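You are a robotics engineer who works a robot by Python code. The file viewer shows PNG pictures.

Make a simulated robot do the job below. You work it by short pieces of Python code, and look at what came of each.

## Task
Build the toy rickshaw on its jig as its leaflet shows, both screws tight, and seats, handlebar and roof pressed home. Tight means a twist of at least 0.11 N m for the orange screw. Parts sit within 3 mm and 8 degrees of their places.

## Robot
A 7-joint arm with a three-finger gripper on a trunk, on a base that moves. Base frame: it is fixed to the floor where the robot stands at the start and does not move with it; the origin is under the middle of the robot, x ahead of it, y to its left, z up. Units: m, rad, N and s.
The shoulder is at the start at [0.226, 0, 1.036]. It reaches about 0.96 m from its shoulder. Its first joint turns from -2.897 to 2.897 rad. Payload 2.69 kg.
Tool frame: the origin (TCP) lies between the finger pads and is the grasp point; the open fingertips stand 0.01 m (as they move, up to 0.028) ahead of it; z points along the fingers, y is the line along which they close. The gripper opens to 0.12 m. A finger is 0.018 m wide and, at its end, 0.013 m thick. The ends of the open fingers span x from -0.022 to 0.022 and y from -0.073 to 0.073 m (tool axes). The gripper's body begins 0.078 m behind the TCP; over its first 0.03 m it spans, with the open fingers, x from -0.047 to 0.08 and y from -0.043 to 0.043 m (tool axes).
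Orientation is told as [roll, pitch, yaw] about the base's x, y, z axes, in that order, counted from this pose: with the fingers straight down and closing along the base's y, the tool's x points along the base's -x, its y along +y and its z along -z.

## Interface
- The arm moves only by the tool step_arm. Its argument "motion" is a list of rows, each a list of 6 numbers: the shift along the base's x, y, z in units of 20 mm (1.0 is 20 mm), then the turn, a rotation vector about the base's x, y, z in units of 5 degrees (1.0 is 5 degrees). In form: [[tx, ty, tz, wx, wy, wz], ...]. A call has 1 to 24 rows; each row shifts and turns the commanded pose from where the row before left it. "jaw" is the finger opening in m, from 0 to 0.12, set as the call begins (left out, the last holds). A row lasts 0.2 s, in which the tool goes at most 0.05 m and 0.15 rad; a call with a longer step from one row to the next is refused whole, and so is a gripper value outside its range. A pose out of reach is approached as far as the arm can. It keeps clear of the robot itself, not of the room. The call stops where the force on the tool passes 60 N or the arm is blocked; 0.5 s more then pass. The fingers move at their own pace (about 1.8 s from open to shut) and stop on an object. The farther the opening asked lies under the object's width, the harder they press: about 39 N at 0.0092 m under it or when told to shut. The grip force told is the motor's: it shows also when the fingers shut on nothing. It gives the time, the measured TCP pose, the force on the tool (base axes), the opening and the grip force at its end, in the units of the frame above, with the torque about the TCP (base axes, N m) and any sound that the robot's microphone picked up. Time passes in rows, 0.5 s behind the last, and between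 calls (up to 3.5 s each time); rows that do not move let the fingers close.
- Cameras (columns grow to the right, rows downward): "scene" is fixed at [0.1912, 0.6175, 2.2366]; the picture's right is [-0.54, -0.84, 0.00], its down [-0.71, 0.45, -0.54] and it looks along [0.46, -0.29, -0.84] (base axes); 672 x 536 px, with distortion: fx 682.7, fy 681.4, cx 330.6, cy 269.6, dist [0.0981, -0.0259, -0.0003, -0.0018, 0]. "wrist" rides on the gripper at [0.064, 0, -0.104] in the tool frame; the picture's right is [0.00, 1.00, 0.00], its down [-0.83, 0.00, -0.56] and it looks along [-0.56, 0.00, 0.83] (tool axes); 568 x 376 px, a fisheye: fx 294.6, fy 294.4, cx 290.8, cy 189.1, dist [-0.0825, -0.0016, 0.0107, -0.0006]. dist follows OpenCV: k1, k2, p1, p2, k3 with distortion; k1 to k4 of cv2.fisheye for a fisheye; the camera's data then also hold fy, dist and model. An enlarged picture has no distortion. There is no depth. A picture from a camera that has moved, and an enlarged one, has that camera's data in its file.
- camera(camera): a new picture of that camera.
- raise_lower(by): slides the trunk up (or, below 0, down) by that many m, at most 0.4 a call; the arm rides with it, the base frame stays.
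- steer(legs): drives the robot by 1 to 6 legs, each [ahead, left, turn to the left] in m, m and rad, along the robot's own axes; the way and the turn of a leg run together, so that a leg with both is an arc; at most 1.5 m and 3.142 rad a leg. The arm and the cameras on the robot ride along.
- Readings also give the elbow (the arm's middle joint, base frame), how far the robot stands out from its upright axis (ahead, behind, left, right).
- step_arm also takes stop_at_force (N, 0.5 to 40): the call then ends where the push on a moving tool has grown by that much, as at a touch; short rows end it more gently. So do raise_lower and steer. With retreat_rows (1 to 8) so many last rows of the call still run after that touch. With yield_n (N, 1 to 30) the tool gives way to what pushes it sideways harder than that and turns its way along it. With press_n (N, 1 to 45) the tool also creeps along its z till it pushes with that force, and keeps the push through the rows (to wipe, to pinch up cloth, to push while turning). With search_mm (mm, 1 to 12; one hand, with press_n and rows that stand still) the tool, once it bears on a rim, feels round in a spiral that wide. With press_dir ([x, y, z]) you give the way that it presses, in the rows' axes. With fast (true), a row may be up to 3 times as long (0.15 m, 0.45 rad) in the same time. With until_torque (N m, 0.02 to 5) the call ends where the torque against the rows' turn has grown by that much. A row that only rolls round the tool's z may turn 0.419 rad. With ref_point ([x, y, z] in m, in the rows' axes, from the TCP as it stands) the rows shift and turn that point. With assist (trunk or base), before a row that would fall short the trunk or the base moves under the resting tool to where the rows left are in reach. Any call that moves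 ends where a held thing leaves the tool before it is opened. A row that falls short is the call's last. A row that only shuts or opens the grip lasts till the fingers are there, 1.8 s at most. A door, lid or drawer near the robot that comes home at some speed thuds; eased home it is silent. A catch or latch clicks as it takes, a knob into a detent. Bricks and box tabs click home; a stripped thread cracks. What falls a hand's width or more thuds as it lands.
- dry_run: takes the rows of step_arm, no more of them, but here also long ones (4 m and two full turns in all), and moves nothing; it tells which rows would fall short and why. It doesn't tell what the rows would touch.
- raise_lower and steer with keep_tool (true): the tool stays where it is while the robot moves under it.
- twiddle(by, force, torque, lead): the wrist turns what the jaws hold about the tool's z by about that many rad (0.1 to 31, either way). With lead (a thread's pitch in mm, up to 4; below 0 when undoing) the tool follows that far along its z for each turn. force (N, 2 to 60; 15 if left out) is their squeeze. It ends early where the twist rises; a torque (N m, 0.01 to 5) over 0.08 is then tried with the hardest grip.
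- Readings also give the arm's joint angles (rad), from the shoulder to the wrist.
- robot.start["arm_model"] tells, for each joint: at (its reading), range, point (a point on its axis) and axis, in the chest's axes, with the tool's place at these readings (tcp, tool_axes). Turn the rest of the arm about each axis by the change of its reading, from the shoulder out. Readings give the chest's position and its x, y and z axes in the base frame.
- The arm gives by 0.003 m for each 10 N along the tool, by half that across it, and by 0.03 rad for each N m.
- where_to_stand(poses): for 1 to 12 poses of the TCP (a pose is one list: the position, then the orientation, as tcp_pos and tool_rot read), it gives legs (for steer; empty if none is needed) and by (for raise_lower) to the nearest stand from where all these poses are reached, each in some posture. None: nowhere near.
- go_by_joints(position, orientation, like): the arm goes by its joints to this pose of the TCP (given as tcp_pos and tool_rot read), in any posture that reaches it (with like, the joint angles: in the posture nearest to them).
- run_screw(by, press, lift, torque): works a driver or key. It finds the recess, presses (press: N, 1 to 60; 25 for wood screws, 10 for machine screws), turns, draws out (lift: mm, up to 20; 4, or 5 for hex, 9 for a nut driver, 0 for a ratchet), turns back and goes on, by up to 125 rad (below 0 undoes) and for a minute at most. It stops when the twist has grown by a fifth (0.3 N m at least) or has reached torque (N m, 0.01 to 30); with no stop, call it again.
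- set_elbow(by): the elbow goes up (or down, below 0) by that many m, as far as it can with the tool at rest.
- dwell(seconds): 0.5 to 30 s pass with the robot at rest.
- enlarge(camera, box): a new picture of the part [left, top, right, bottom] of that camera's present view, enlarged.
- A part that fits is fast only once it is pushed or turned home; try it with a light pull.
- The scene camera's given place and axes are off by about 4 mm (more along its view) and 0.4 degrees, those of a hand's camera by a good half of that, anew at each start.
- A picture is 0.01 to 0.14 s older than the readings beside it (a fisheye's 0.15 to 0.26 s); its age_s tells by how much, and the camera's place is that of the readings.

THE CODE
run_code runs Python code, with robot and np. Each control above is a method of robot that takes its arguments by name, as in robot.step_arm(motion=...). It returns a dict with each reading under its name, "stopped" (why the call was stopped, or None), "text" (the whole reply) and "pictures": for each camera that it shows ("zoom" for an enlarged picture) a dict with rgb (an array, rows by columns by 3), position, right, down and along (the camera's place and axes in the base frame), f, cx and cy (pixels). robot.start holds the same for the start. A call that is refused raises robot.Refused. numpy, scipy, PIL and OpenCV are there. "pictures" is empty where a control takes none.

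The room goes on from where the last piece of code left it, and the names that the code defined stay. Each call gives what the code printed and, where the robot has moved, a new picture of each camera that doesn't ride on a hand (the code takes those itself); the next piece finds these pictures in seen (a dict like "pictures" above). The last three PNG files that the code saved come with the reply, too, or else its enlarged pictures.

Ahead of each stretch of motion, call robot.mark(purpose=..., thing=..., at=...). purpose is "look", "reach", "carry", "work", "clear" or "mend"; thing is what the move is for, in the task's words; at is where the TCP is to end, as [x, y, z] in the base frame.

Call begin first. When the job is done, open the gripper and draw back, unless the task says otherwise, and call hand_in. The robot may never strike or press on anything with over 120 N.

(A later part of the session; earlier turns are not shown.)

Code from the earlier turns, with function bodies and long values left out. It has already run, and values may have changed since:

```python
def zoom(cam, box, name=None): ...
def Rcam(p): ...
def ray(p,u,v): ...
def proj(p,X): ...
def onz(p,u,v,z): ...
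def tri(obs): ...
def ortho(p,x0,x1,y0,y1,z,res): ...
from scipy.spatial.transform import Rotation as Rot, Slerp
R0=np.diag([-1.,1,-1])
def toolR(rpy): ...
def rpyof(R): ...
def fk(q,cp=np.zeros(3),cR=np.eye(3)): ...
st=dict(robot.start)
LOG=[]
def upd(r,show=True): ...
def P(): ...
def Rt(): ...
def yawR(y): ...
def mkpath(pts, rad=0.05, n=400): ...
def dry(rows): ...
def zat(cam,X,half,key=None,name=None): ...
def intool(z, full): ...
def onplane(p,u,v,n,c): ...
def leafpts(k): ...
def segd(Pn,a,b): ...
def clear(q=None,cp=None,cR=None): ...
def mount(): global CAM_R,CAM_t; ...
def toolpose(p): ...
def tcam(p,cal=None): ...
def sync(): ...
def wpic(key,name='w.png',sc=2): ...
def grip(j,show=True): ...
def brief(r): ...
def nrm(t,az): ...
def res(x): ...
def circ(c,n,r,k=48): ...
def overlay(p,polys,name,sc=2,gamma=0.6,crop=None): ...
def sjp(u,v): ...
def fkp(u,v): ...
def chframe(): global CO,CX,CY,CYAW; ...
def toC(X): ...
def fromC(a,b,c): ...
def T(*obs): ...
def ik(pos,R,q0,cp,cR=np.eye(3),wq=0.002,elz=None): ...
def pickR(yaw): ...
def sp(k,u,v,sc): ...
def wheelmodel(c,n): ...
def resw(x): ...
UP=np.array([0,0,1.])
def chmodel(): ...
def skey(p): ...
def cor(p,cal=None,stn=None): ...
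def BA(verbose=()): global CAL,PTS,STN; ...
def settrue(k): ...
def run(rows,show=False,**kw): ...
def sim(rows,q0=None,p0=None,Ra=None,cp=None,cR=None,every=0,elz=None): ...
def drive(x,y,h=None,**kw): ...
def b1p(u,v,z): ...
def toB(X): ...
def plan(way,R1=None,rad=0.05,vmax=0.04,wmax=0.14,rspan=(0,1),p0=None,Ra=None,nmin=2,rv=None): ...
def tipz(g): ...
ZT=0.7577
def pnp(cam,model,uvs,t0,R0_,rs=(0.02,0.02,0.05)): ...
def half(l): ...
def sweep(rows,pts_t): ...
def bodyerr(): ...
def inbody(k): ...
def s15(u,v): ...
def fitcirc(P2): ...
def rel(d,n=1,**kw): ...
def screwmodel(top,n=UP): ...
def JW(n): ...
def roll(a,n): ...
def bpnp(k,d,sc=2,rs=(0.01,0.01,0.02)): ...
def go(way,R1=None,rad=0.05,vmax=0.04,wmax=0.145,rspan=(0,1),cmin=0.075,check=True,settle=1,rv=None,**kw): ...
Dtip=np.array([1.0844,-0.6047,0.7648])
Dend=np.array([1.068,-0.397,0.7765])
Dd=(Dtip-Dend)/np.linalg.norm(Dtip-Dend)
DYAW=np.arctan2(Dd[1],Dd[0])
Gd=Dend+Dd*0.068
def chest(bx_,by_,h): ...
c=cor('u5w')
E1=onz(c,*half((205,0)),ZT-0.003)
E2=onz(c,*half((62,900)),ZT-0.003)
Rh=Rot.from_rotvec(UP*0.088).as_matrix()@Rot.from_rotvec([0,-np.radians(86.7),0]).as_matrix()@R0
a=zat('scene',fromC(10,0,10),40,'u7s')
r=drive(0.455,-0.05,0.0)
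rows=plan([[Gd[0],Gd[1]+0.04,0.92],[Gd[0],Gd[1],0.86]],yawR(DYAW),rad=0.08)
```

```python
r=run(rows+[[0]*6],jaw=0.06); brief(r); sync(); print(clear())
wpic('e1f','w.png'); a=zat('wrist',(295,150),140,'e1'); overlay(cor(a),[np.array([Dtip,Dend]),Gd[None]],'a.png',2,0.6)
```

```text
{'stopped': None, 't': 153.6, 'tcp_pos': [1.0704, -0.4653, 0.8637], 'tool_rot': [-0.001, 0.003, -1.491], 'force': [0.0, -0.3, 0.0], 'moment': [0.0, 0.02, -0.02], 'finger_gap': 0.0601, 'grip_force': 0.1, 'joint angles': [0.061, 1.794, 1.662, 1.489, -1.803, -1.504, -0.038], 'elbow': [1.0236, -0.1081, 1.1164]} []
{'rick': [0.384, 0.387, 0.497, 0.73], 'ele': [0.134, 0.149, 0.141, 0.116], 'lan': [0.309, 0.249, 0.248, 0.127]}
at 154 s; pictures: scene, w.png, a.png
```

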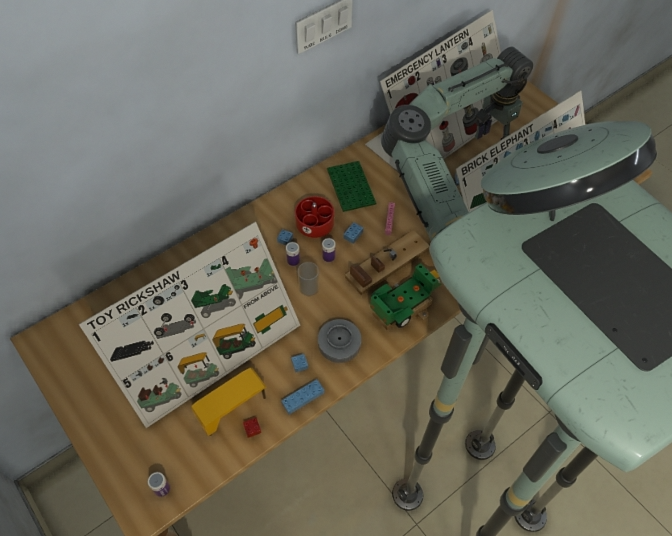

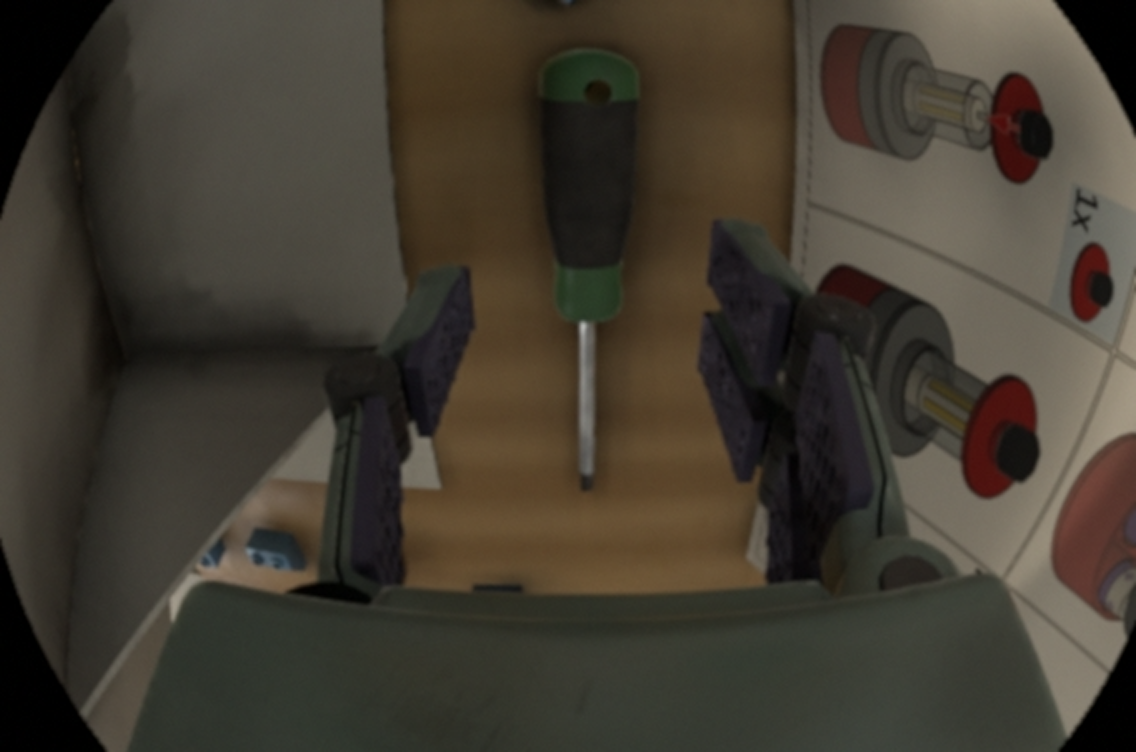

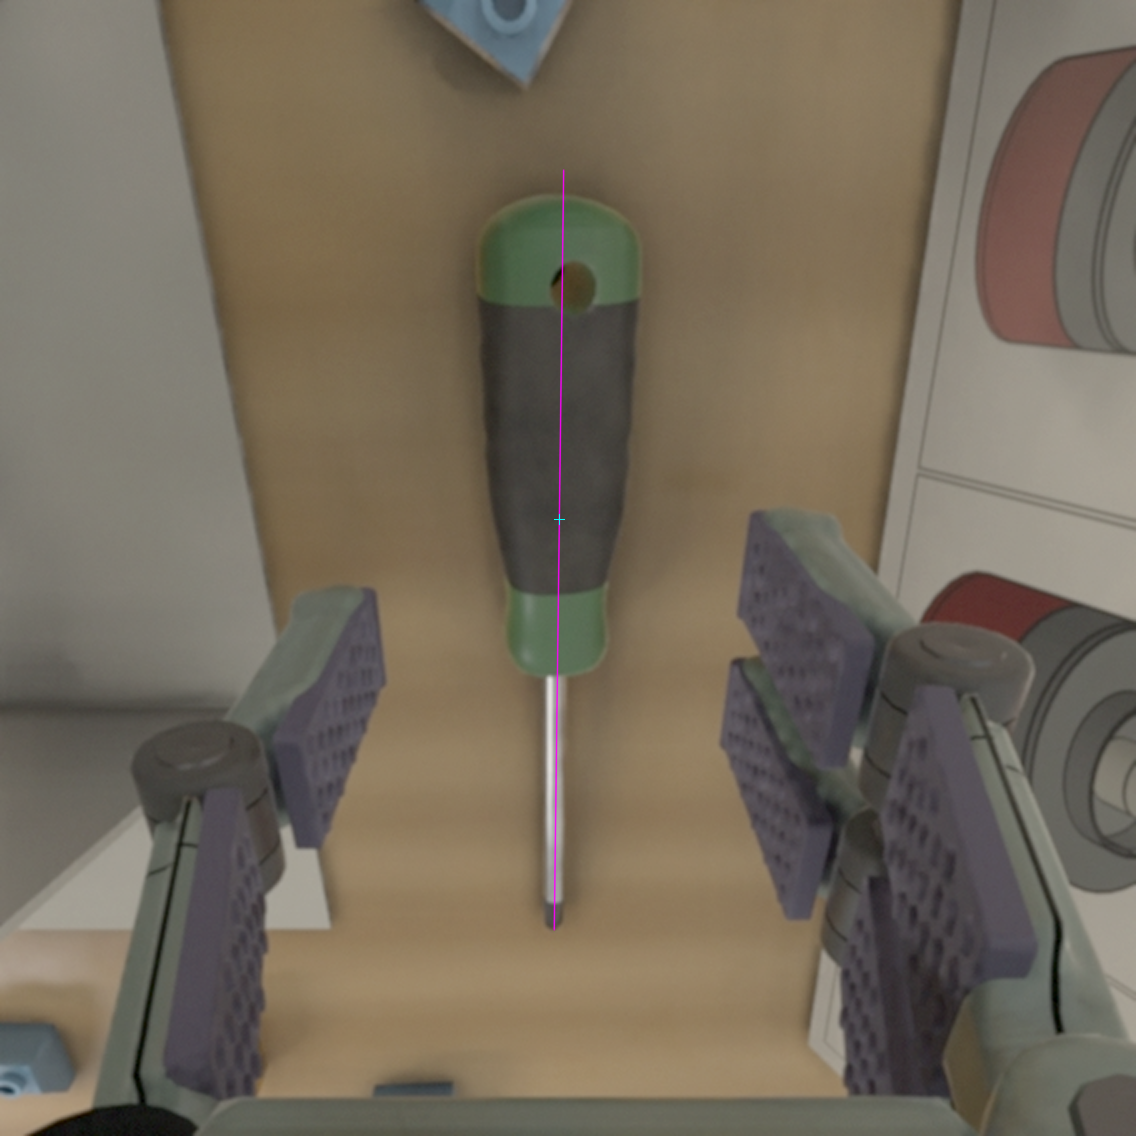

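```python
c=cor('e1')
Dtip=onz(c,*half((554,929)),0.7648); Dend=onz(c,*half((559,195)),0.7755); Dd=(Dtip-Dend)/np.linalg.norm(Dtip-Dend); DL=np.linalg.norm(Dtip-Dend); DYAW=np.arctan2(Dd[1],Dd[0]); print(Dtip,Dend,DL,DYAW)
nn=np.cross(np.cross(Dd,UP),Dd)
for v,l,r_ in [(210,505,613),(230,485,633),(260,477,641),(300,478,639),(360,483,634),(430,485,631),(500,492,622),(550,501,613),(590,507,608),(630,507,607),(660,514,600),(700,546,566)]:
    A_=onplane(c,*half((l,v)),nn,nn@Dend); B_=onplane(c,*half((r_,v)),nn,nn@Dend); print(round(((A_+B_)/2-Dend)@Dd*1000,1),round(np.linalg.norm(A_-B_)*1000,1))
print(T(sp('e1',573,287,2),('d0',383,347)))
```

```text
[ 1.0845 -0.6044  0.7648] [ 1.0676 -0.4011  0.7755] 0.20430695082435932 -1.4879199459538155
2.4 20.9
5.8 29.0
10.9 32.7
18.0 32.8
29.4 32.0
43.8 32.4
59.6 30.2
71.9 27.0
82.3 25.0
93.4 25.5
102.2 22.5
114.6 5.4
(array([ 1.0714, -0.4151,  0.7911]), array([0.1, 0.1]))
at 154 s; pictures: none, as the robot has not moved
```

```python
DHOME=(Dtip.copy(),Dend.copy()); Gd=Dend+Dd*0.047
r=go([[Gd[0],Gd[1],0.7895]],yawR(DYAW),vmax=0.02,stop_at_force=4); print(P(),Gd,clear())
a=zat('wrist',(295,150),140,'e2'); overlay(cor(a),[np.array([Dtip,Dend]),Gd[None]],'a.png',1.5,0.6)
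```

```text
4 [ 1.0715 -0.4479  0.7895] [ 0.02  1.71  1.75  1.56 -1.71 -1.4  -0.07] 0.0 elb [ 1.03 -0.09  1.08] {'rick': 0.364, 'ele': 0.115, 'lan': 0.089}
rows 5 emax 0.0 cmin 0.089
{'stopped': None, 't': 157.2, 'tcp_pos': [1.0715, -0.4494, 0.7893], 'tool_rot': [0.007, -0.003, -1.49], 'force': [0.3, 0.2, -0.7], 'moment': [0.02, -0.02, -0.01], 'finger_gap': 0.0601, 'grip_force': 0.1, 'joint angles': [0.021, 1.716, 1.754, 1.566, -1.714, -1.389, -0.068], 'elbow': [1.0317, -0.0938, 1.0823]} []
[ 1.0711 -0.4478  0.791 ] [ 1.0715 -0.4479  0.773 ] {'rick': [0.364, 0.365, 0.475, 0.713], 'ele': [0.131, 0.135, 0.115, 0.115], 'lan': [0.296, 0.222, 0.213, 0.089]}
at 157 s; pictures: scene, a.png
```

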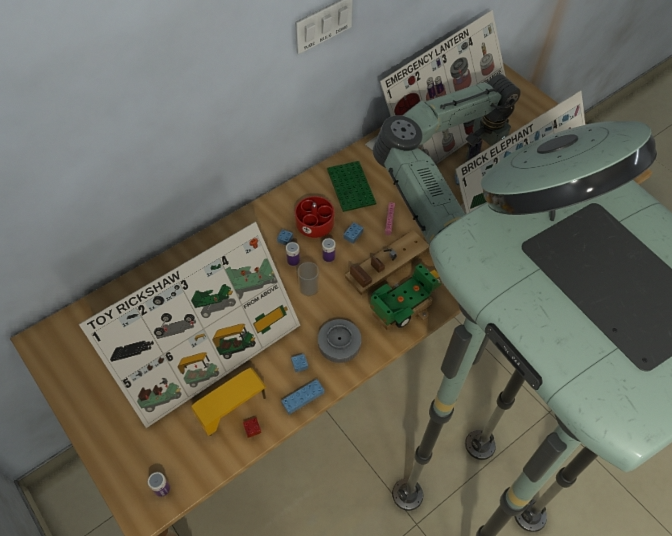

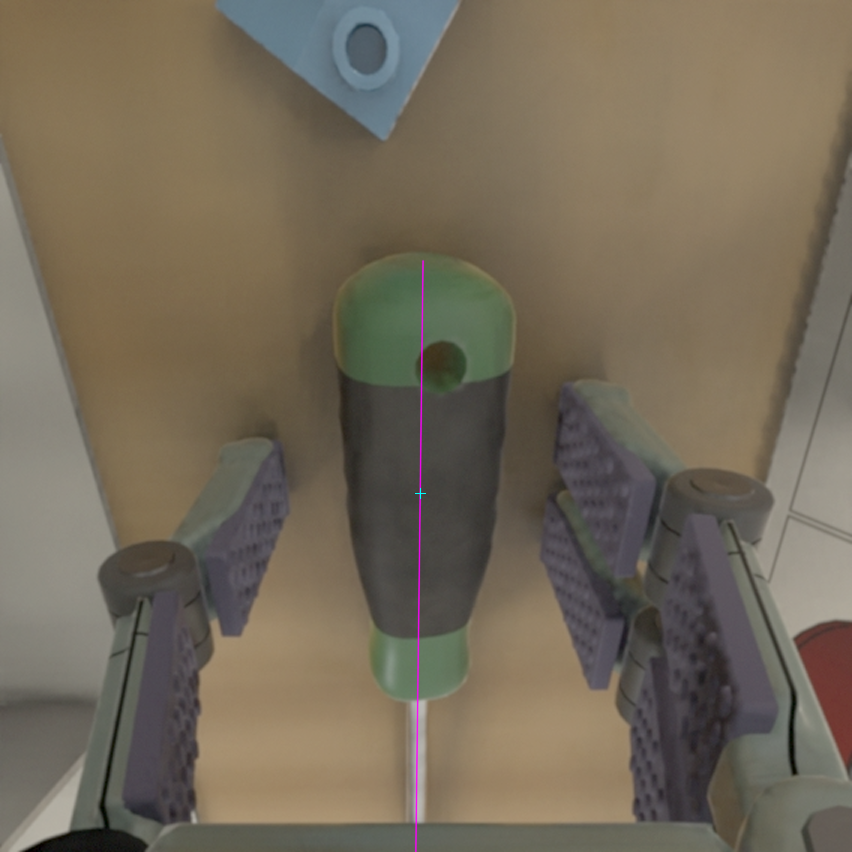

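```python
r=grip(0.022,False); brief(r); sync(); PDH=P().copy(); RDH=Rt().copy()
Rs=yawR(CYAW+np.pi/2); Ps=fromC(-121,-92,0); Ps[2]=0.791
pit=np.radians(87)
Rh=Rot.from_rotvec(UP*(CYAW+np.pi/2)).as_matrix()@Rot.from_rotvec([0,-pit,0]).as_matrix()@R0
Ph=fromC(-121,-94-3-29,0); Ph[2]=0.775
q,p_,R_=sim(plan([P()+[0,0,0.13],[1.07,-0.12,0.95],[1.05,-0.03,0.95]],None,rad=0.08))
cp0=np.array(st['chest position'])
for b in [(0.0,0.05,0),(-0.05,0.1,0),(0.0,-0.05,0),(0.05,0.0,0)]:
    cp,cR=chest(*b); p=p_+cp-cp0; print(b,p); qq,R=q,R_
    for way,R1 in [([Ps+[0,0,0.08],Ps],Rs),([Ps+[0,0,0.05],Ph-Rh[:,2]*0.07+[0,0,0.03],Ph-Rh[:,2]*0.06],Rh),([Ph],Rh),([Ph+[0,0,0.2],JW([-25.5,0,205])],Rs)]:
        qq,p,R=sim(plan(way,R1,p0=p,Ra=R),qq,p,R,cp,cR)
```

```text
{'stopped': None, 't': 158.3, 'tcp_pos': [1.0715, -0.4494, 0.7892], 'tool_rot': [0.007, -0.003, -1.49], 'force': [0.1, 0.2, 0.5], 'moment': [0.0, 0.04, 0.0], 'finger_gap': 0.033, 'grip_force': 38.7, 'joint angles': [0.021, 1.716, 1.754, 1.566, -1.712, -1.389, -0.07], 'elbow': [1.0317, -0.0938, 1.0823]} ['mean force: [0.06, -0.09, 0.0]']
16 [ 1.05 -0.03  0.95] [-1.18  1.79  1.27  2.16 -1.92 -1.69  0.46] 0.0 elb [0.84 0.26 1.13] {'rick': 0.208, 'ele': 0.205, 'lan': 0.269}
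rows 17 emax 0.0 cmin 0.093
(0.0, 0.05, 0) [0.6017 0.0721 0.9473]
11 [0.7118 0.1121 0.791 ] [-1.04  1.7   1.7   1.85 -1.67 -1.41 -0.88] 0.0 elb [0.44 0.34 1.08] {'rick': 0.243, 'ele': 0.337, 'lan': 0.549}
rows 12 emax 0.0 cmin 0.243
10 [0.6182 0.1038 0.7781] [-1.55  1.33  2.54  2.5   0.99 -1.31 -1.87] 0.0 elb [0.25 0.39 0.92] {'rick': 0.325, 'ele': 0.361, 'lan': 0.618}
rows 11 emax 0.0507 cmin 0.244
1 [0.6779 0.1091 0.775 ] [-1.46  1.31  2.39  2.38  0.85 -1.25 -1.87] 0.0 elb [0.29 0.39 0.92] {'rick': 0.271, 'ele': 0.342, 'lan': 0.573}
rows 2 emax 0.0 cmin 0.271
11 [0.8114 0.0252 1.0052] [-0.64  1.95  1.52  1.28 -1.93 -1.73 -0.76] 0.0 elb [0.51 0.22 1.17] {'rick': 0.312, 'ele': 0.252, 'lan': 0.482}
rows 12 emax 0.0186 cmin 0.252
(-0.05, 0.1, 0) [0.5517 0.1221 0.9473]
11 [0.7118 0.1121 0.791 ] [-0.85  1.7   1.72  1.67 -1.69 -1.41 -0.89] 0.0 elb [0.44 0.34 1.08] {'rick': 0.243, 'ele': 0.337, 'lan': 0.549}
rows 12 emax 0.0 cmin 0.243
10 [0.6182 0.1038 0.7781] [-1.16  1.37  2.43  2.41  0.76 -1.57 -1.93] 0.0 elb [0.34 0.41 0.94] {'rick': 0.325, 'ele': 0.361, 'lan': 0.618}
rows 11 emax 0.0107 cmin 0.244
1 [0.6779 0.1091 0.775 ] [-1.11  1.38  2.31  2.28  0.66 -1.45 -1.96] 0.0 elb [0.35 0.4  0.95] {'rick': 0.271, 'ele': 0.342, 'lan': 0.573}
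rows 2 emax 0.0 cmin 0.271
11 [0.8114 0.0252 1.0052] [-0.39  1.88  1.49  0.96 -1.79 -1.81 -0.7 ] 0.0 elb [0.51 0.2  1.15] {'rick': 0.312, 'ele': 0.252, 'lan': 0.482}
rows 12 emax 0.0 cmin 0.252
(0.0, -0.05, 0) [ 0.6017 -0.0279  0.9473]
11 [0.7118 0.1121 0.791 ] [-1.2   1.67  1.68  1.77 -1.65 -1.45 -0.65] 0.0 elb [0.39 0.27 1.07] {'rick': 0.243, 'ele': 0.337, 'lan': 0.549}
rows 12 emax 0.0 cmin 0.243
10 [0.6182 0.1038 0.7781] [-2.57  0.86  2.43  2.42  0.38 -0.26 -0.9 ] 0.0 elb [0.02 0.11 0.78] {'rick': 0.325, 'ele': 0.361, 'lan': 0.618}
rows 11 emax 0.0152 cmin 0.244
1 [0.6779 0.1091 0.775 ] [-2.35  0.75  2.26  2.3   0.33 -0.34 -0.88] 0.0 elb [0.09 0.13 0.76] {'rick': 0.271, 'ele': 0.342, 'lan': 0.573}
rows 2 emax 0.0 cmin 0.271
11 [0.8114 0.0252 1.0052] [-0.78  1.82  1.34  1.26 -1.74 -1.86 -0.62] 0.0 elb [0.5  0.17 1.13] {'rick': 0.312, 'ele': 0.252, 'lan': 0.482}
rows 12 emax 0.0 cmin 0.252
(0.05, 0.0, 0) [0.6517 0.0221 0.9473]
11 [0.7118 0.1121 0.791 ] [-1.24  1.7   1.68  2.   -1.64 -1.42 -0.83] 0.0 elb [0.43 0.33 1.08] {'rick': 0.243, 'ele': 0.337, 'lan': 0.549}
rows 12 emax 0.0 cmin 0.243
10 [0.6182 0.1038 0.7781] [-2.25  1.21  2.55  2.54  1.1  -0.63 -1.73] 0.015 elb [0.09 0.27 0.88] {'rick': 0.314, 'ele': 0.364, 'lan': 0.615}
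rows 11 emax 0.069 cmin 0.244
1 [0.6779 0.1091 0.775 ] [-2.11  1.09  2.44  2.44  0.98 -0.69 -1.64] 0.0 elb [0.14 0.27 0.85] {'rick': 0.271, 'ele': 0.342, 'lan': 0.573}
rows 2 emax 0.0 cmin 0.271
11 [0.8114 0.0252 1.0052] [-0.87  2.08  1.57  1.51 -2.08 -1.6  -0.73] 0.0 elb [0.51 0.22 1.21] {'rick': 0.312, 'ele': 0.252, 'lan': 0.482}
rows 12 emax 0.0488 cmin 0.241
at 158 s; pictures: scene
```

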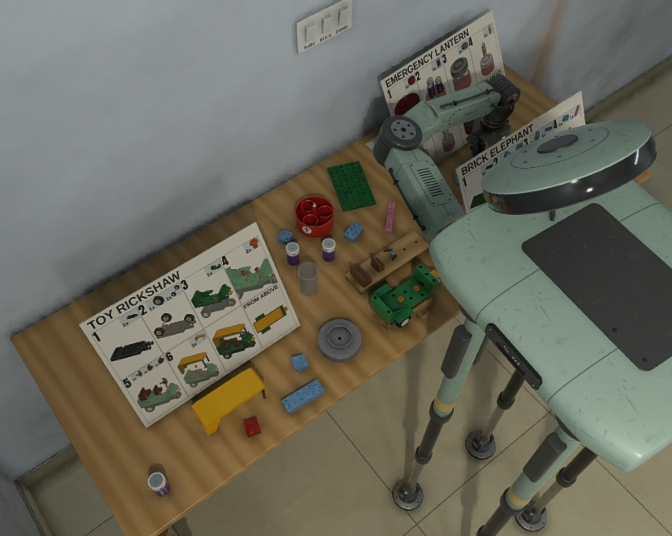

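```python
for b in [(-0.06,0.15,0)]:
    cp,cR=chest(*b); p=p_+cp-cp0; print(b,p); qq,R=q,R_
    for way,R1 in [([Ps+[0,0,0.08],Ps],Rs),([Ps+[0,0,0.05],Ph-Rh[:,2]*0.06+[0,0,0.05],Ph-Rh[:,2]*0.055],Rh),([Ph],Rh),([Ph+[0,0,0.2],JW([-25.5,0,205])],Rs)]:
        qq,p,R=sim(plan(way,R1,p0=p,Ra=R,wmax=0.09),qq,p,R,cp,cR,every=2 if R1 is not Rs or p[2]<0.8 else 0)
```

```text
(-0.06, 0.15, 0) [0.5417 0.1721 0.9473]
17 [0.7118 0.1121 0.791 ] [-0.73  1.71  1.73  1.62 -1.71 -1.4  -0.96] 0.0 elb [0.46 0.36 1.08] {'rick': 0.243, 'ele': 0.337, 'lan': 0.549}
rows 18 emax 0.0 cmin 0.243
0 [0.7118 0.1121 0.7938] [-0.76  1.73  1.73  1.71 -1.63 -1.34 -1.02] 0.0 elb [0.45 0.37 1.09] {'rick': 0.243, 'ele': 0.337, 'lan': 0.55}
2 [0.7108 0.112  0.8079] [-0.83  1.77  1.73  1.87 -1.47 -1.25 -1.16] 0.0 elb [0.43 0.39 1.1 ] {'rick': 0.247, 'ele': 0.339, 'lan': 0.551}
4 [0.7006 0.1111 0.8276] [-0.9   1.81  1.71  2.04 -1.28 -1.21 -1.34] 0.0 elb [0.41 0.4  1.12] {'rick': 0.26, 'ele': 0.343, 'lan': 0.561}
6 [0.6799 0.1093 0.8352] [-0.95  1.81  1.72  2.23 -1.02 -1.22 -1.54] 0.0 elb [0.4  0.42 1.12] {'rick': 0.279, 'ele': 0.349, 'lan': 0.577}
8 [0.6575 0.1073 0.8332] [-0.98  1.77  1.79  2.39 -0.71 -1.3  -1.72] 0.0 elb [0.39 0.43 1.1 ] {'rick': 0.298, 'ele': 0.355, 'lan': 0.593}
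10 [0.637  0.1055 0.8242] [-0.97  1.71  1.92  2.5  -0.38 -1.44 -1.87] 0.0 elb [0.4  0.43 1.07] {'rick': 0.314, 'ele': 0.36, 'lan': 0.607}
12 [0.6245 0.1044 0.8059] [-0.92  1.63  2.12  2.52 -0.01 -1.59 -1.97] 0.0 elb [0.41 0.42 1.04] {'rick': 0.322, 'ele': 0.361, 'lan': 0.615}
14 [0.6224 0.1042 0.7863] [-0.86  1.55  2.31  2.46  0.3  -1.71 -2.04] 0.0 elb [0.42 0.4  1.01] {'rick': 0.322, 'ele': 0.36, 'lan': 0.615}
16 [0.6232 0.1043 0.7779] [-0.8   1.49  2.43  2.36  0.54 -1.82 -2.09] 0.0 elb [0.43 0.39 0.98] {'rick': 0.32, 'ele': 0.359, 'lan': 0.614}
rows 17 emax 0.0 cmin 0.243
0 [0.6505 0.1067 0.7764] [-0.8   1.5   2.39  2.3   0.5  -1.75 -2.11] 0.0 elb [0.43 0.39 0.99] {'rick': 0.295, 'ele': 0.35, 'lan': 0.593}
1 [0.6779 0.1091 0.775 ] [-0.79  1.51  2.36  2.24  0.47 -1.68 -2.13] 0.0 elb [0.44 0.39 0.99] {'rick': 0.271, 'ele': 0.342, 'lan': 0.573}
rows 2 emax 0.0 cmin 0.271
0 [0.6779 0.1091 0.7812] [-0.82  1.55  2.3   2.29  0.35 -1.62 -2.1 ] 0.0 elb [0.43 0.39 1.01] {'rick': 0.271, 'ele': 0.342, 'lan': 0.573}
2 [0.6779 0.1091 0.812 ] [-0.88  1.66  2.13  2.38  0.04 -1.5  -2.02] 0.0 elb [0.42 0.41 1.05] {'rick': 0.276, 'ele': 0.346, 'lan': 0.575}
4 [0.6779 0.1091 0.8614] [-0.95  1.8   1.88  2.43 -0.38 -1.37 -1.9 ] 0.0 elb [0.4  0.42 1.11] {'rick': 0.289, 'ele': 0.354, 'lan': 0.582}
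6 [0.6779 0.1091 0.9108] [-1.01  1.92  1.64  2.38 -0.83 -1.26 -1.71] 0.0 elb [0.38 0.42 1.16] {'rick': 0.31, 'ele': 0.363, 'lan': 0.593}
8 [0.6847 0.1048 0.9588] [-1.02  1.97  1.47  2.22 -1.23 -1.26 -1.46] 0.0 elb [0.37 0.41 1.18] {'rick': 0.329, 'ele': 0.366, 'lan': 0.599}
10 [0.719  0.0833 0.9843] [-0.87  1.98  1.44  1.94 -1.49 -1.35 -1.25] 0.0 elb [0.41 0.38 1.18] {'rick': 0.325, 'ele': 0.338, 'lan': 0.571}
12 [0.7601 0.0575 0.9936] [-0.67  1.95  1.47  1.61 -1.64 -1.47 -1.07] 0.0 elb [0.45 0.33 1.17] {'rick': 0.316, 'ele': 0.299, 'lan': 0.531}
14 [0.796  0.0349 1.0017] [-0.44  1.92  1.51  1.22 -1.74 -1.63 -0.88] 0.0 elb [0.49 0.26 1.16] {'rick': 0.312, 'ele': 0.266, 'lan': 0.497}
16 [0.8114 0.0252 1.0052] [-0.24  1.89  1.55  0.83 -1.79 -1.8  -0.7 ] 0.0 elb [0.51 0.2  1.15] {'rick': 0.312, 'ele': 0.252, 'lan': 0.482}
rows 17 emax 0.0 cmin 0.252
at 158 s; pictures: none, as the robot has not moved
```

```python
robot.mark(purpose='carry',thing='screwdriver',at=Ps.round(4).tolist())
r=go([P()+[0,0,0.13],[1.07,-0.12,0.95],[1.05,-0.01,0.95]],yawR(DYAW),rad=0.08,settle=0)
assert not r['stopped'] and r['finger_gap']>0.03
r=drive(-0.06,0.15,0.0); assert not r['stopped']
r=go([Ps+[-0.02,0,0.12],Ps+[0,0,0.04]],Rs,rspan=(0,0.62),vmax=0.03)
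wpic('e3f','w.png'); a=zat('wrist',(295,150),140,'e3'); overlay(cor(a),[np.array([E1+(E1-E2),E1])],'a.png',2,0.6)
a=zat('scene',fromC(-121,-40,0),60,'e3s'); overlay(cor(a),[],'b.png',1.5,0.7)
```

```text
16 [ 1.05 -0.01  0.95] [-1.22  1.78  1.26  2.15 -1.92 -1.7   0.51] 0.0 elb [0.82 0.27 1.13] {'rick': 0.207, 'ele': 0.222, 'lan': 0.285}
rows 17 emax 0.0 cmin 0.093
{'stopped': None, 't': 162.1, 'tcp_pos': [1.0503, -0.0114, 0.9482], 'tool_rot': [-0.001, 0.001, -1.49], 'force': [-0.1, 0.0, -0.1], 'moment': [0.04, 0.03, 0.02], 'finger_gap': 0.033, 'grip_force': 38.3, 'joint angles': [-1.22, 1.798, 1.276, 2.145, -1.925, -1.688, 0.513], 'elbow': [0.8217, 0.2634, 1.1282]} []
{'stopped': None, 't': 165.3, 'tcp_pos': [0.5643, 0.1788, 0.947], 'tool_rot': [0.0, 0.001, -1.501], 'force': [-0.1, -1.3, -0.6], 'moment': [0.04, 0.0, 0.02], 'finger_gap': 0.033, 'grip_force': 38.8, 'joint angles': [-1.22, 1.798, 1.276, 2.143, -1.925, -1.688, 0.513], 'elbow': [0.3428, 0.4592, 1.1308]} []
[-0.0394, 0.148, -0.005]
18 [0.7118 0.1121 0.831 ] [-0.79  1.84  1.74  1.71 -1.82 -1.38 -0.97] 0.0 elb [0.46 0.36 1.13] {'rick': 0.252, 'ele': 0.341, 'lan': 0.553}
rows 19 emax 0.0 cmin 0.252
{'stopped': None, 't': 169.6, 'tcp_pos': [0.7111, 0.1129, 0.832], 'tool_rot': [-0.007, 0.0, 0.086], 'force': [-0.2, 0.2, -0.9], 'moment': [-0.01, -0.01, -0.01], 'finger_gap': 0.033, 'grip_force': 38.2, 'joint angles': [-0.798, 1.78, 1.684, 1.703, -1.77, -1.428, -0.972], 'elbow': [0.4599, 0.3701, 1.1072]} []
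at 170 s; pictures: scene, w.png, a.png, b.png
```

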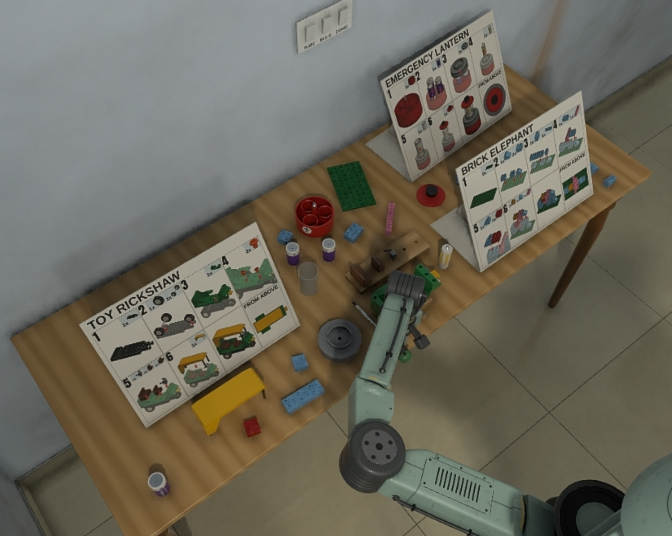

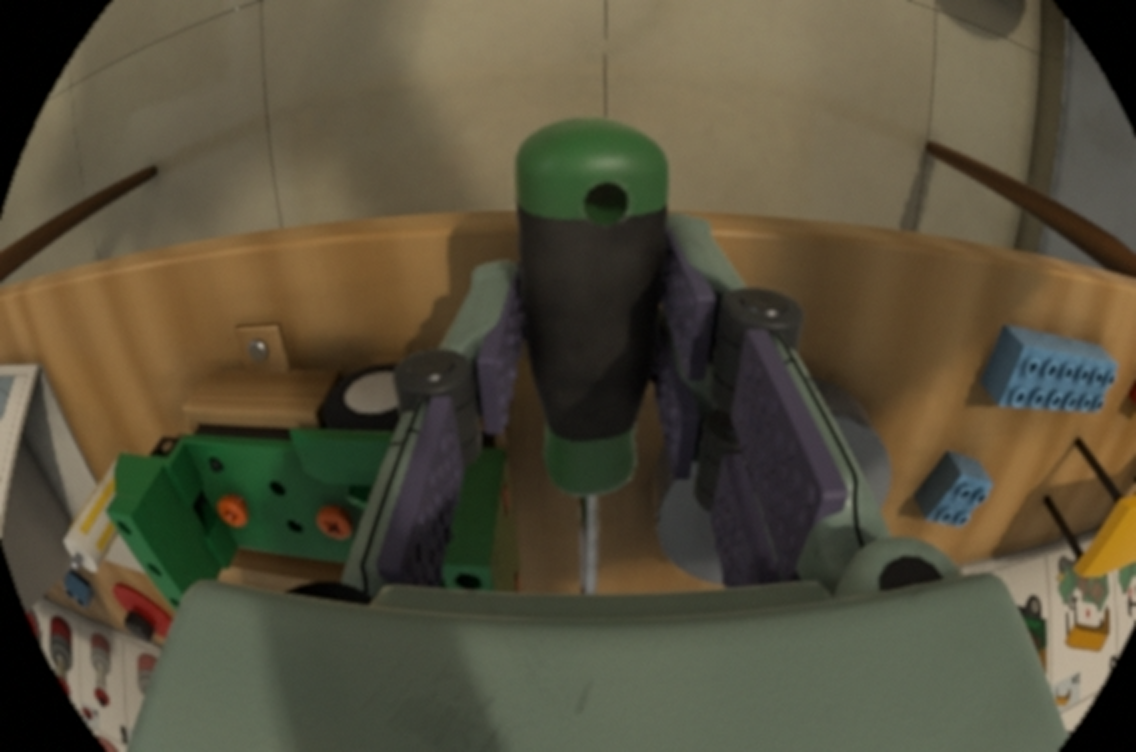

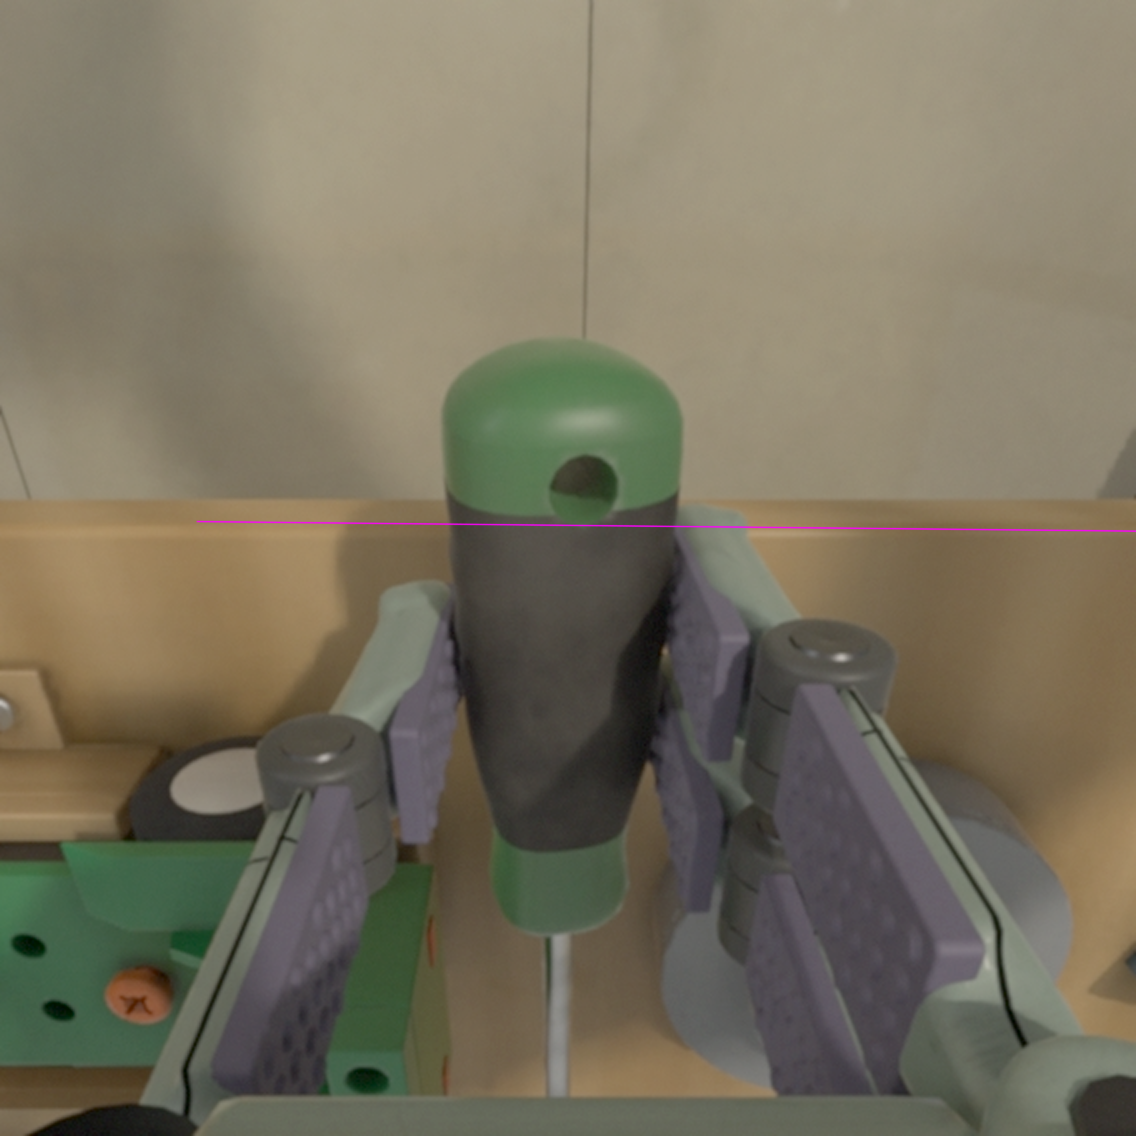

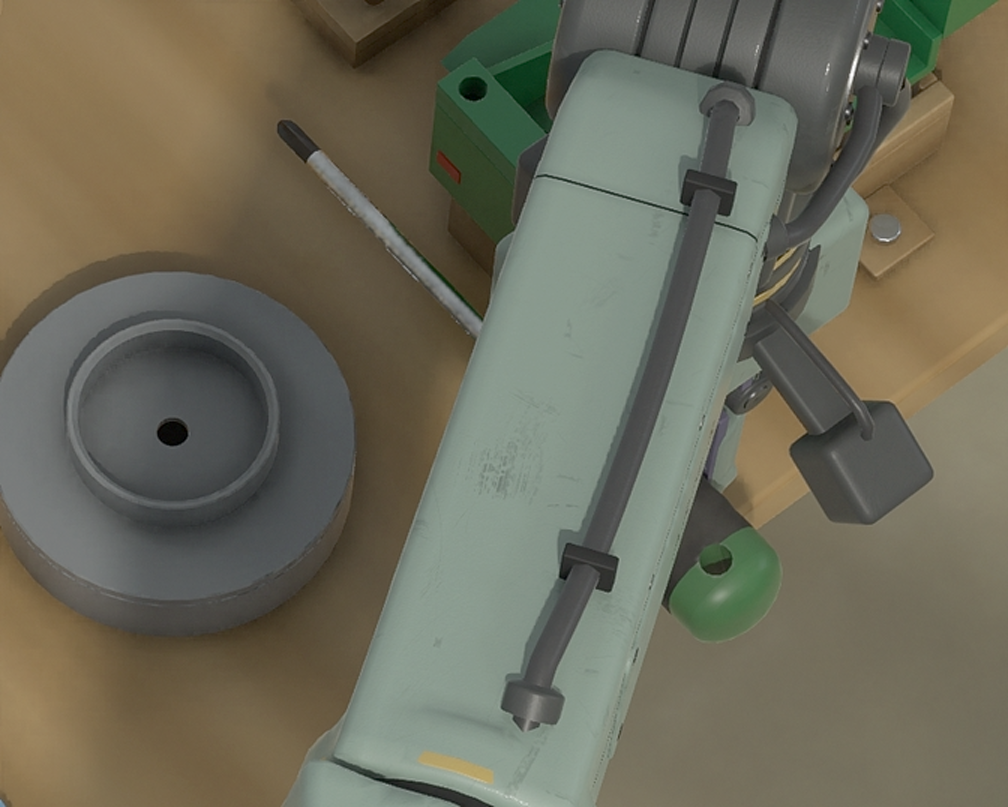

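```python
c=cor('e3'); Ea=onz(c,*half((200,533)),ZT); Eb=onz(c,*half((900,533)),ZT); print(toC(Ea),toC(Eb),toC(onz(c,*half((900,499)),ZT-0.025)),'tcp',toC(P()))
print('scene edge',toC(onz(cor('e3s'),*s15(960,360),ZT)))
print('handle end tool',onplane(tcam('e3'),*half((563,338)),[0,0,1],0.0165), 'tip',toC(onz(cor('e3s'),*s15(280,123),P()[2]-0.026)))
print(robot.camera(camera='wrist').keys())
E=[l for l in LOG if l['grip_force']<1 and abs(l['tool_rot'][0])<0.05 and abs(l['tool_rot'][1])<0.05 and np.linalg.norm(l['force'])<2.5]
Hd=[l for l in LOG[-4:] if l['tcp_pos'][2]>0.8]
for nm,L in(('empty',E),('held',Hd)):
    F=np.array([toolR(l['tool_rot']).T@l['force'] for l in L]); M=np.array([toolR(l['tool_rot']).T@l['moment'] for l in L]); print(nm,len(L),F.mean(0),F.std(0),M.mean(0),M.std(0))
```

```text
[-44.1887 -93.2859 -36.7099] [-196.6591  -93.2581  -36.7099] [-205.1161  -93.0469  -61.7099] tcp [-121.8758  -91.9788   37.9782]
scene edge [  2.7794 -95.8263 -36.7099]
handle end tool [0.0478 0.0001 0.0165] tip [-122.568    65.0403   11.9782]
dict_keys(['stopped', 'text', 'taken', 'pictures'])
empty 29 [-0.0763  0.0273  0.0307] [0.5322 0.6051 0.5176] [-0.001   0.0091  0.0011] [0.023  0.0205 0.0171]
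held 3 [-0.3668 -0.0224  0.5324] [0.657  0.1773 0.3293] [ 0.0116  0.0244 -0.01  ] [0.012  0.0236 0.0142]
at 170 s; pictures: none, as the robot has not moved
```

```python
Ps2=fromC(-121.5,-87.8,0); Ps2[2]=0.7895
r=go([Ps2+[0,0,0.02],Ps2],Rs,vmax=0.012,rad=0.01,stop_at_force=3); print(toC(P()),P())
robot.mark(purpose='clear',thing='screwdriver',at=(P()+[0,0,0.05]).round(4).tolist())
r=grip(0.042,False); brief(r); sync()
a=zat('wrist',(295,150),140,'e4'); overlay(cor(a),[],'a.png',2,0.6)
a=zat('scene',fromC(-121,-40,0),60,'e4s'); overlay(cor(a),[],'b.png',1.5,0.7)
```

```text
4 [0.7159 0.1129 0.7895] [-0.78  1.73  1.75  1.69 -1.71 -1.38 -0.98] 0.0 elb [0.47 0.37 1.09] {'rick': 0.239, 'ele': 0.337, 'lan': 0.547}
rows 5 emax 0.0 cmin 0.239
{'stopped': None, 't': 171.7, 'tcp_pos': [0.7149, 0.1128, 0.7897], 'tool_rot': [-0.001, -0.001, 0.091], 'force': [-0.2, 0.3, -0.6], 'moment': [-0.02, 0.03, -0.03], 'finger_gap': 0.033, 'grip_force': 38.1, 'joint angles': [-0.778, 1.731, 1.749, 1.693, -1.712, -1.374, -0.984], 'elbow': [0.4656, 0.3678, 1.0887]} []
[-121.3313  -89.276    -5.2661] [0.7145 0.1126 0.7891]
{'stopped': None, 't': 172.3, 'tcp_pos': [0.7149, 0.1129, 0.7897], 'tool_rot': [0.004, 0.007, 0.09], 'force': [0.9, -0.6, -0.4], 'moment': [0.01, 0.02, -0.02], 'finger_gap': 0.0419, 'grip_force': 0.0, 'joint angles': [-0.773, 1.731, 1.751, 1.684, -1.717, -1.382, -0.981], 'elbow': [0.4652, 0.3633, 1.0904]} ['mean force: [0.17, -0.06, 0.22]']
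at 172 s; pictures: scene, a.png, b.png
```

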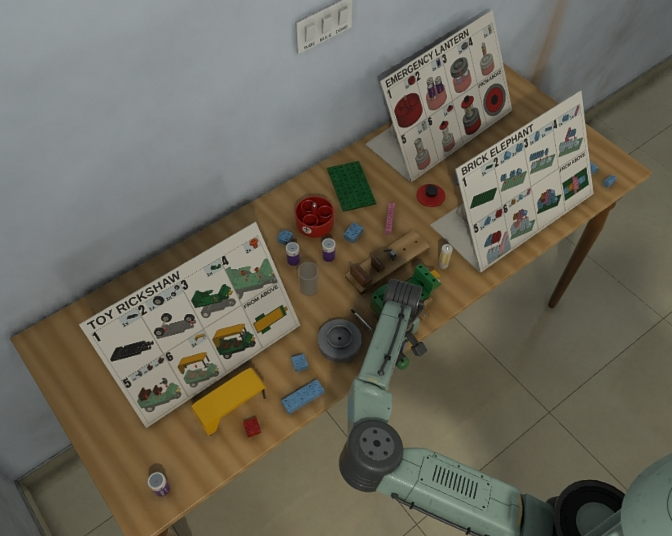

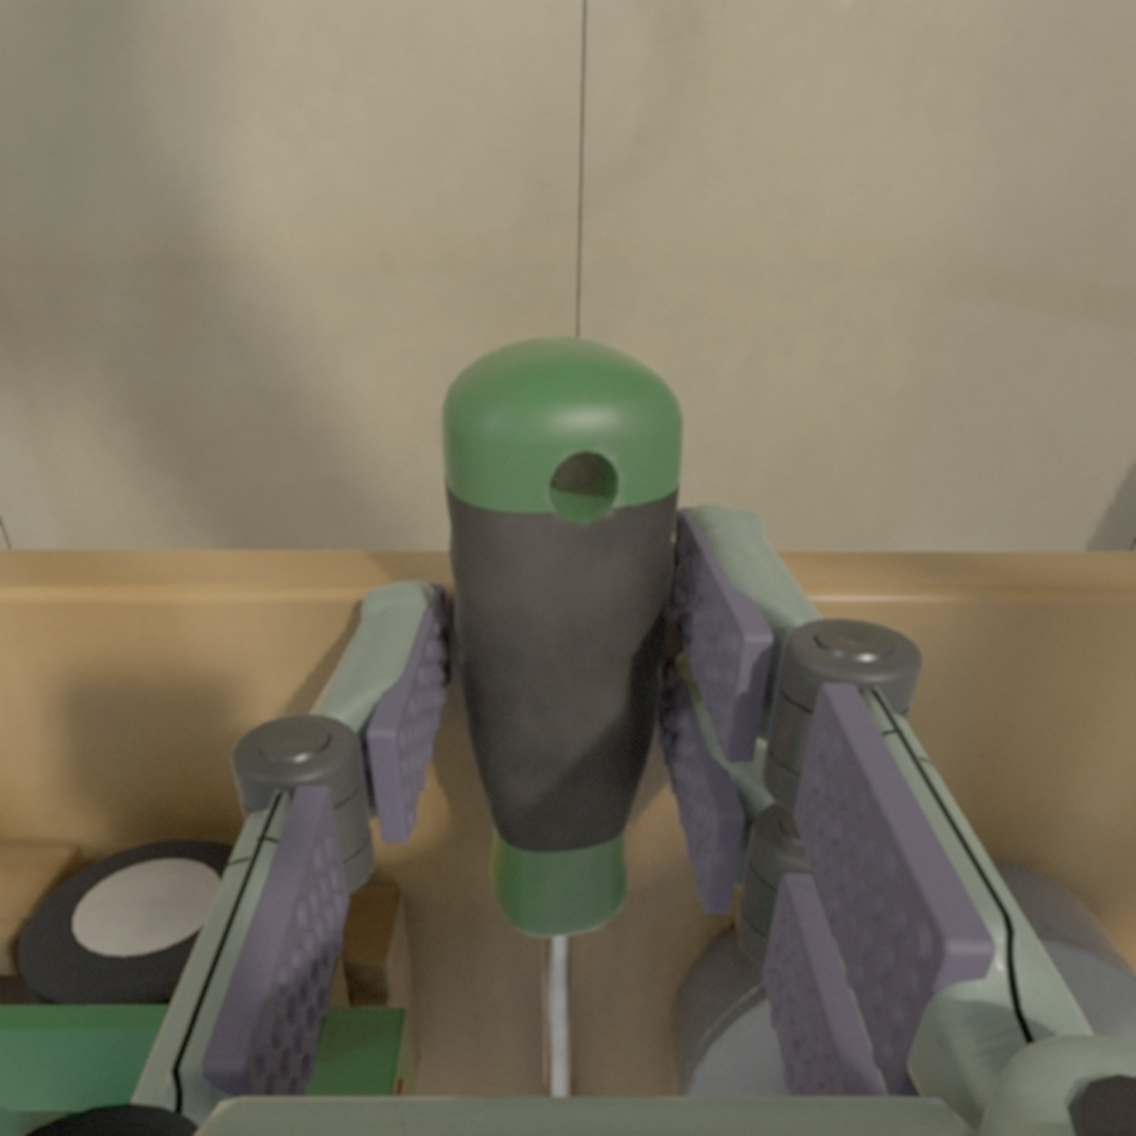

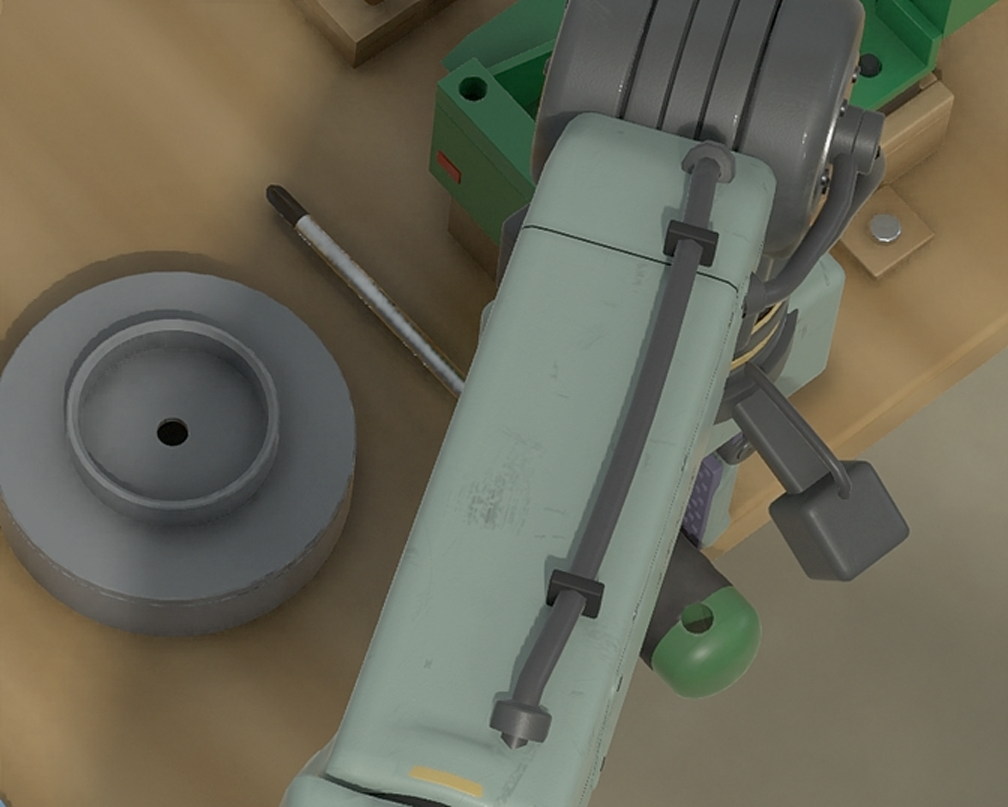

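```python
c=cor('e4'); De=onz(c,*half((563,337)),0.7755); Dt=onz(cor('e4s'),*s15(268,187),0.7648); Dsh=onz(c,*half((557,1090)),0.7665); print(toC(De),toC(Dt),toC(Dsh),np.linalg.norm(Dt-De), 'hole',T(sp('e4',583,487,2),sp('e4s',698,619,1.5)))
Ph=fromC(-121.3,-126.5,0); Ph[2]=0.775
Ppre=Ph-Rh[:,2]*0.045
rows=plan([P()+[0,0,0.04],Ppre+[0,0,0.045],Ppre],Rh,wmax=0.085,rad=0.04); sim(rows,every=3); dry(rows);
```

```text
[-121.3984 -137.7564  -18.9099] [-122.9875   68.4336  -29.6099] [-122.8293   31.6807  -27.9099] 0.20647358045651795 hole (array([0.6813, 0.1122, 0.7911]), array([0.3, 0.3]))
0 [0.7142 0.1127 0.7926] [-0.81  1.75  1.75  1.77 -1.64 -1.33 -1.04] 0.0 elb [0.46 0.37 1.1 ] {'rick': 0.241, 'ele': 0.337, 'lan': 0.548}
3 [0.7104 0.1123 0.8127] [-0.9   1.81  1.73  1.99 -1.4  -1.21 -1.25] 0.0 elb [0.43 0.4  1.12] {'rick': 0.248, 'ele': 0.339, 'lan': 0.552}
6 [0.688  0.1103 0.8265] [-0.98  1.82  1.74  2.24 -1.05 -1.2  -1.53] 0.0 elb [0.41 0.41 1.12] {'rick': 0.27, 'ele': 0.346, 'lan': 0.57}
9 [0.6607 0.1079 0.8241] [-1.01  1.76  1.84  2.45 -0.61 -1.33 -1.78] 0.0 elb [0.41 0.43 1.1 ] {'rick': 0.293, 'ele': 0.353, 'lan': 0.589}
12 [0.6389 0.106  0.8084] [-0.97  1.66  2.08  2.54 -0.11 -1.53 -1.95] 0.0 elb [0.42 0.42 1.05] {'rick': 0.309, 'ele': 0.357, 'lan': 0.604}
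15 [0.6327 0.1054 0.7843] [-0.89  1.54  2.34  2.47  0.35 -1.72 -2.05] 0.0 elb [0.43 0.4  1.  ] {'rick': 0.312, 'ele': 0.356, 'lan': 0.608}
17 [0.6326 0.1054 0.7774] [-0.83  1.48  2.45  2.38  0.57 -1.83 -2.09] 0.0 elb [0.44 0.39 0.98] {'rick': 0.312, 'ele': 0.356, 'lan': 0.607}
rows 18 emax 0.0 cmin 0.241
every row is in reach
at 172 s; pictures: scene
```

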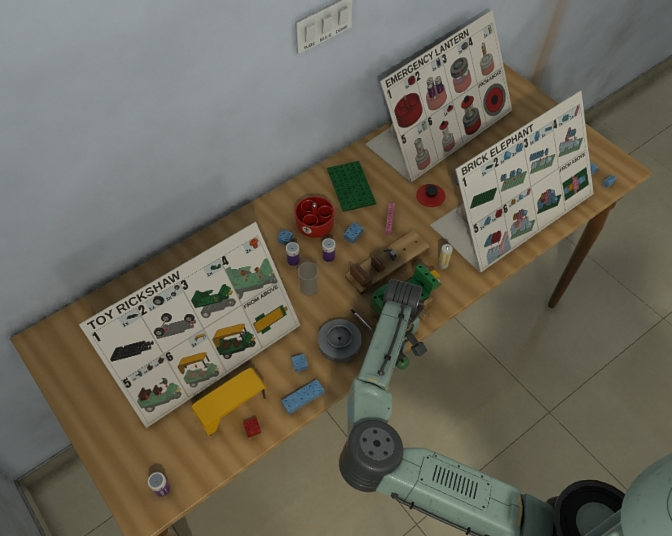

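```python
robot.mark(purpose='reach',thing='screwdriver',at=Ph.round(4).tolist())
r=run(rows+[[0]*6],jaw=0.06); brief(r); print(sync(),Ppre,Rt()[:,2],Rh[:,2])
wpic('e5f','w.png'); a=zat('wrist',(295,130),100,'e5'); Dd2=(Dt-De)/np.linalg.norm(Dt-De)
overlay(cor(a),[np.array([De,Dt]),circ(De+Dd2*0.011,Dd2,0.0164),circ(De+Dd2*0.018,Dd2,0.0164),np.array([fromC(-60,-94,-37),fromC(-180,-94,-37)])],'a.png',2,0.6)
a=zat('scene',fromC(-121,-40,0),60,'e5s'); overlay(cor(a),[np.array([De,Dt])],'b.png',1.5,0.7)
```

```text
{'stopped': None, 't': 176.9, 'tcp_pos': [0.6351, 0.1045, 0.7771], 'tool_rot': [-0.029, -1.526, 0.117], 'force': [0.7, 0.4, -1.0], 'moment': [0.02, -0.01, 0.0], 'finger_gap': 0.0599, 'grip_force': 0.1, 'joint angles': [-0.906, 1.41, 2.423, 2.37, 0.641, -1.765, -2.007], 'elbow': [0.424, 0.4053, 0.9556]} []
(array([0.6361, 0.1059, 0.7759]), array([-0.0085, -1.525 ,  0.0976])) [0.6326 0.1054 0.7774] [ 0.995   0.0888 -0.0458] [ 0.9948  0.0876 -0.0523]
at 177 s; pictures: scene, w.png, a.png, b.png
```

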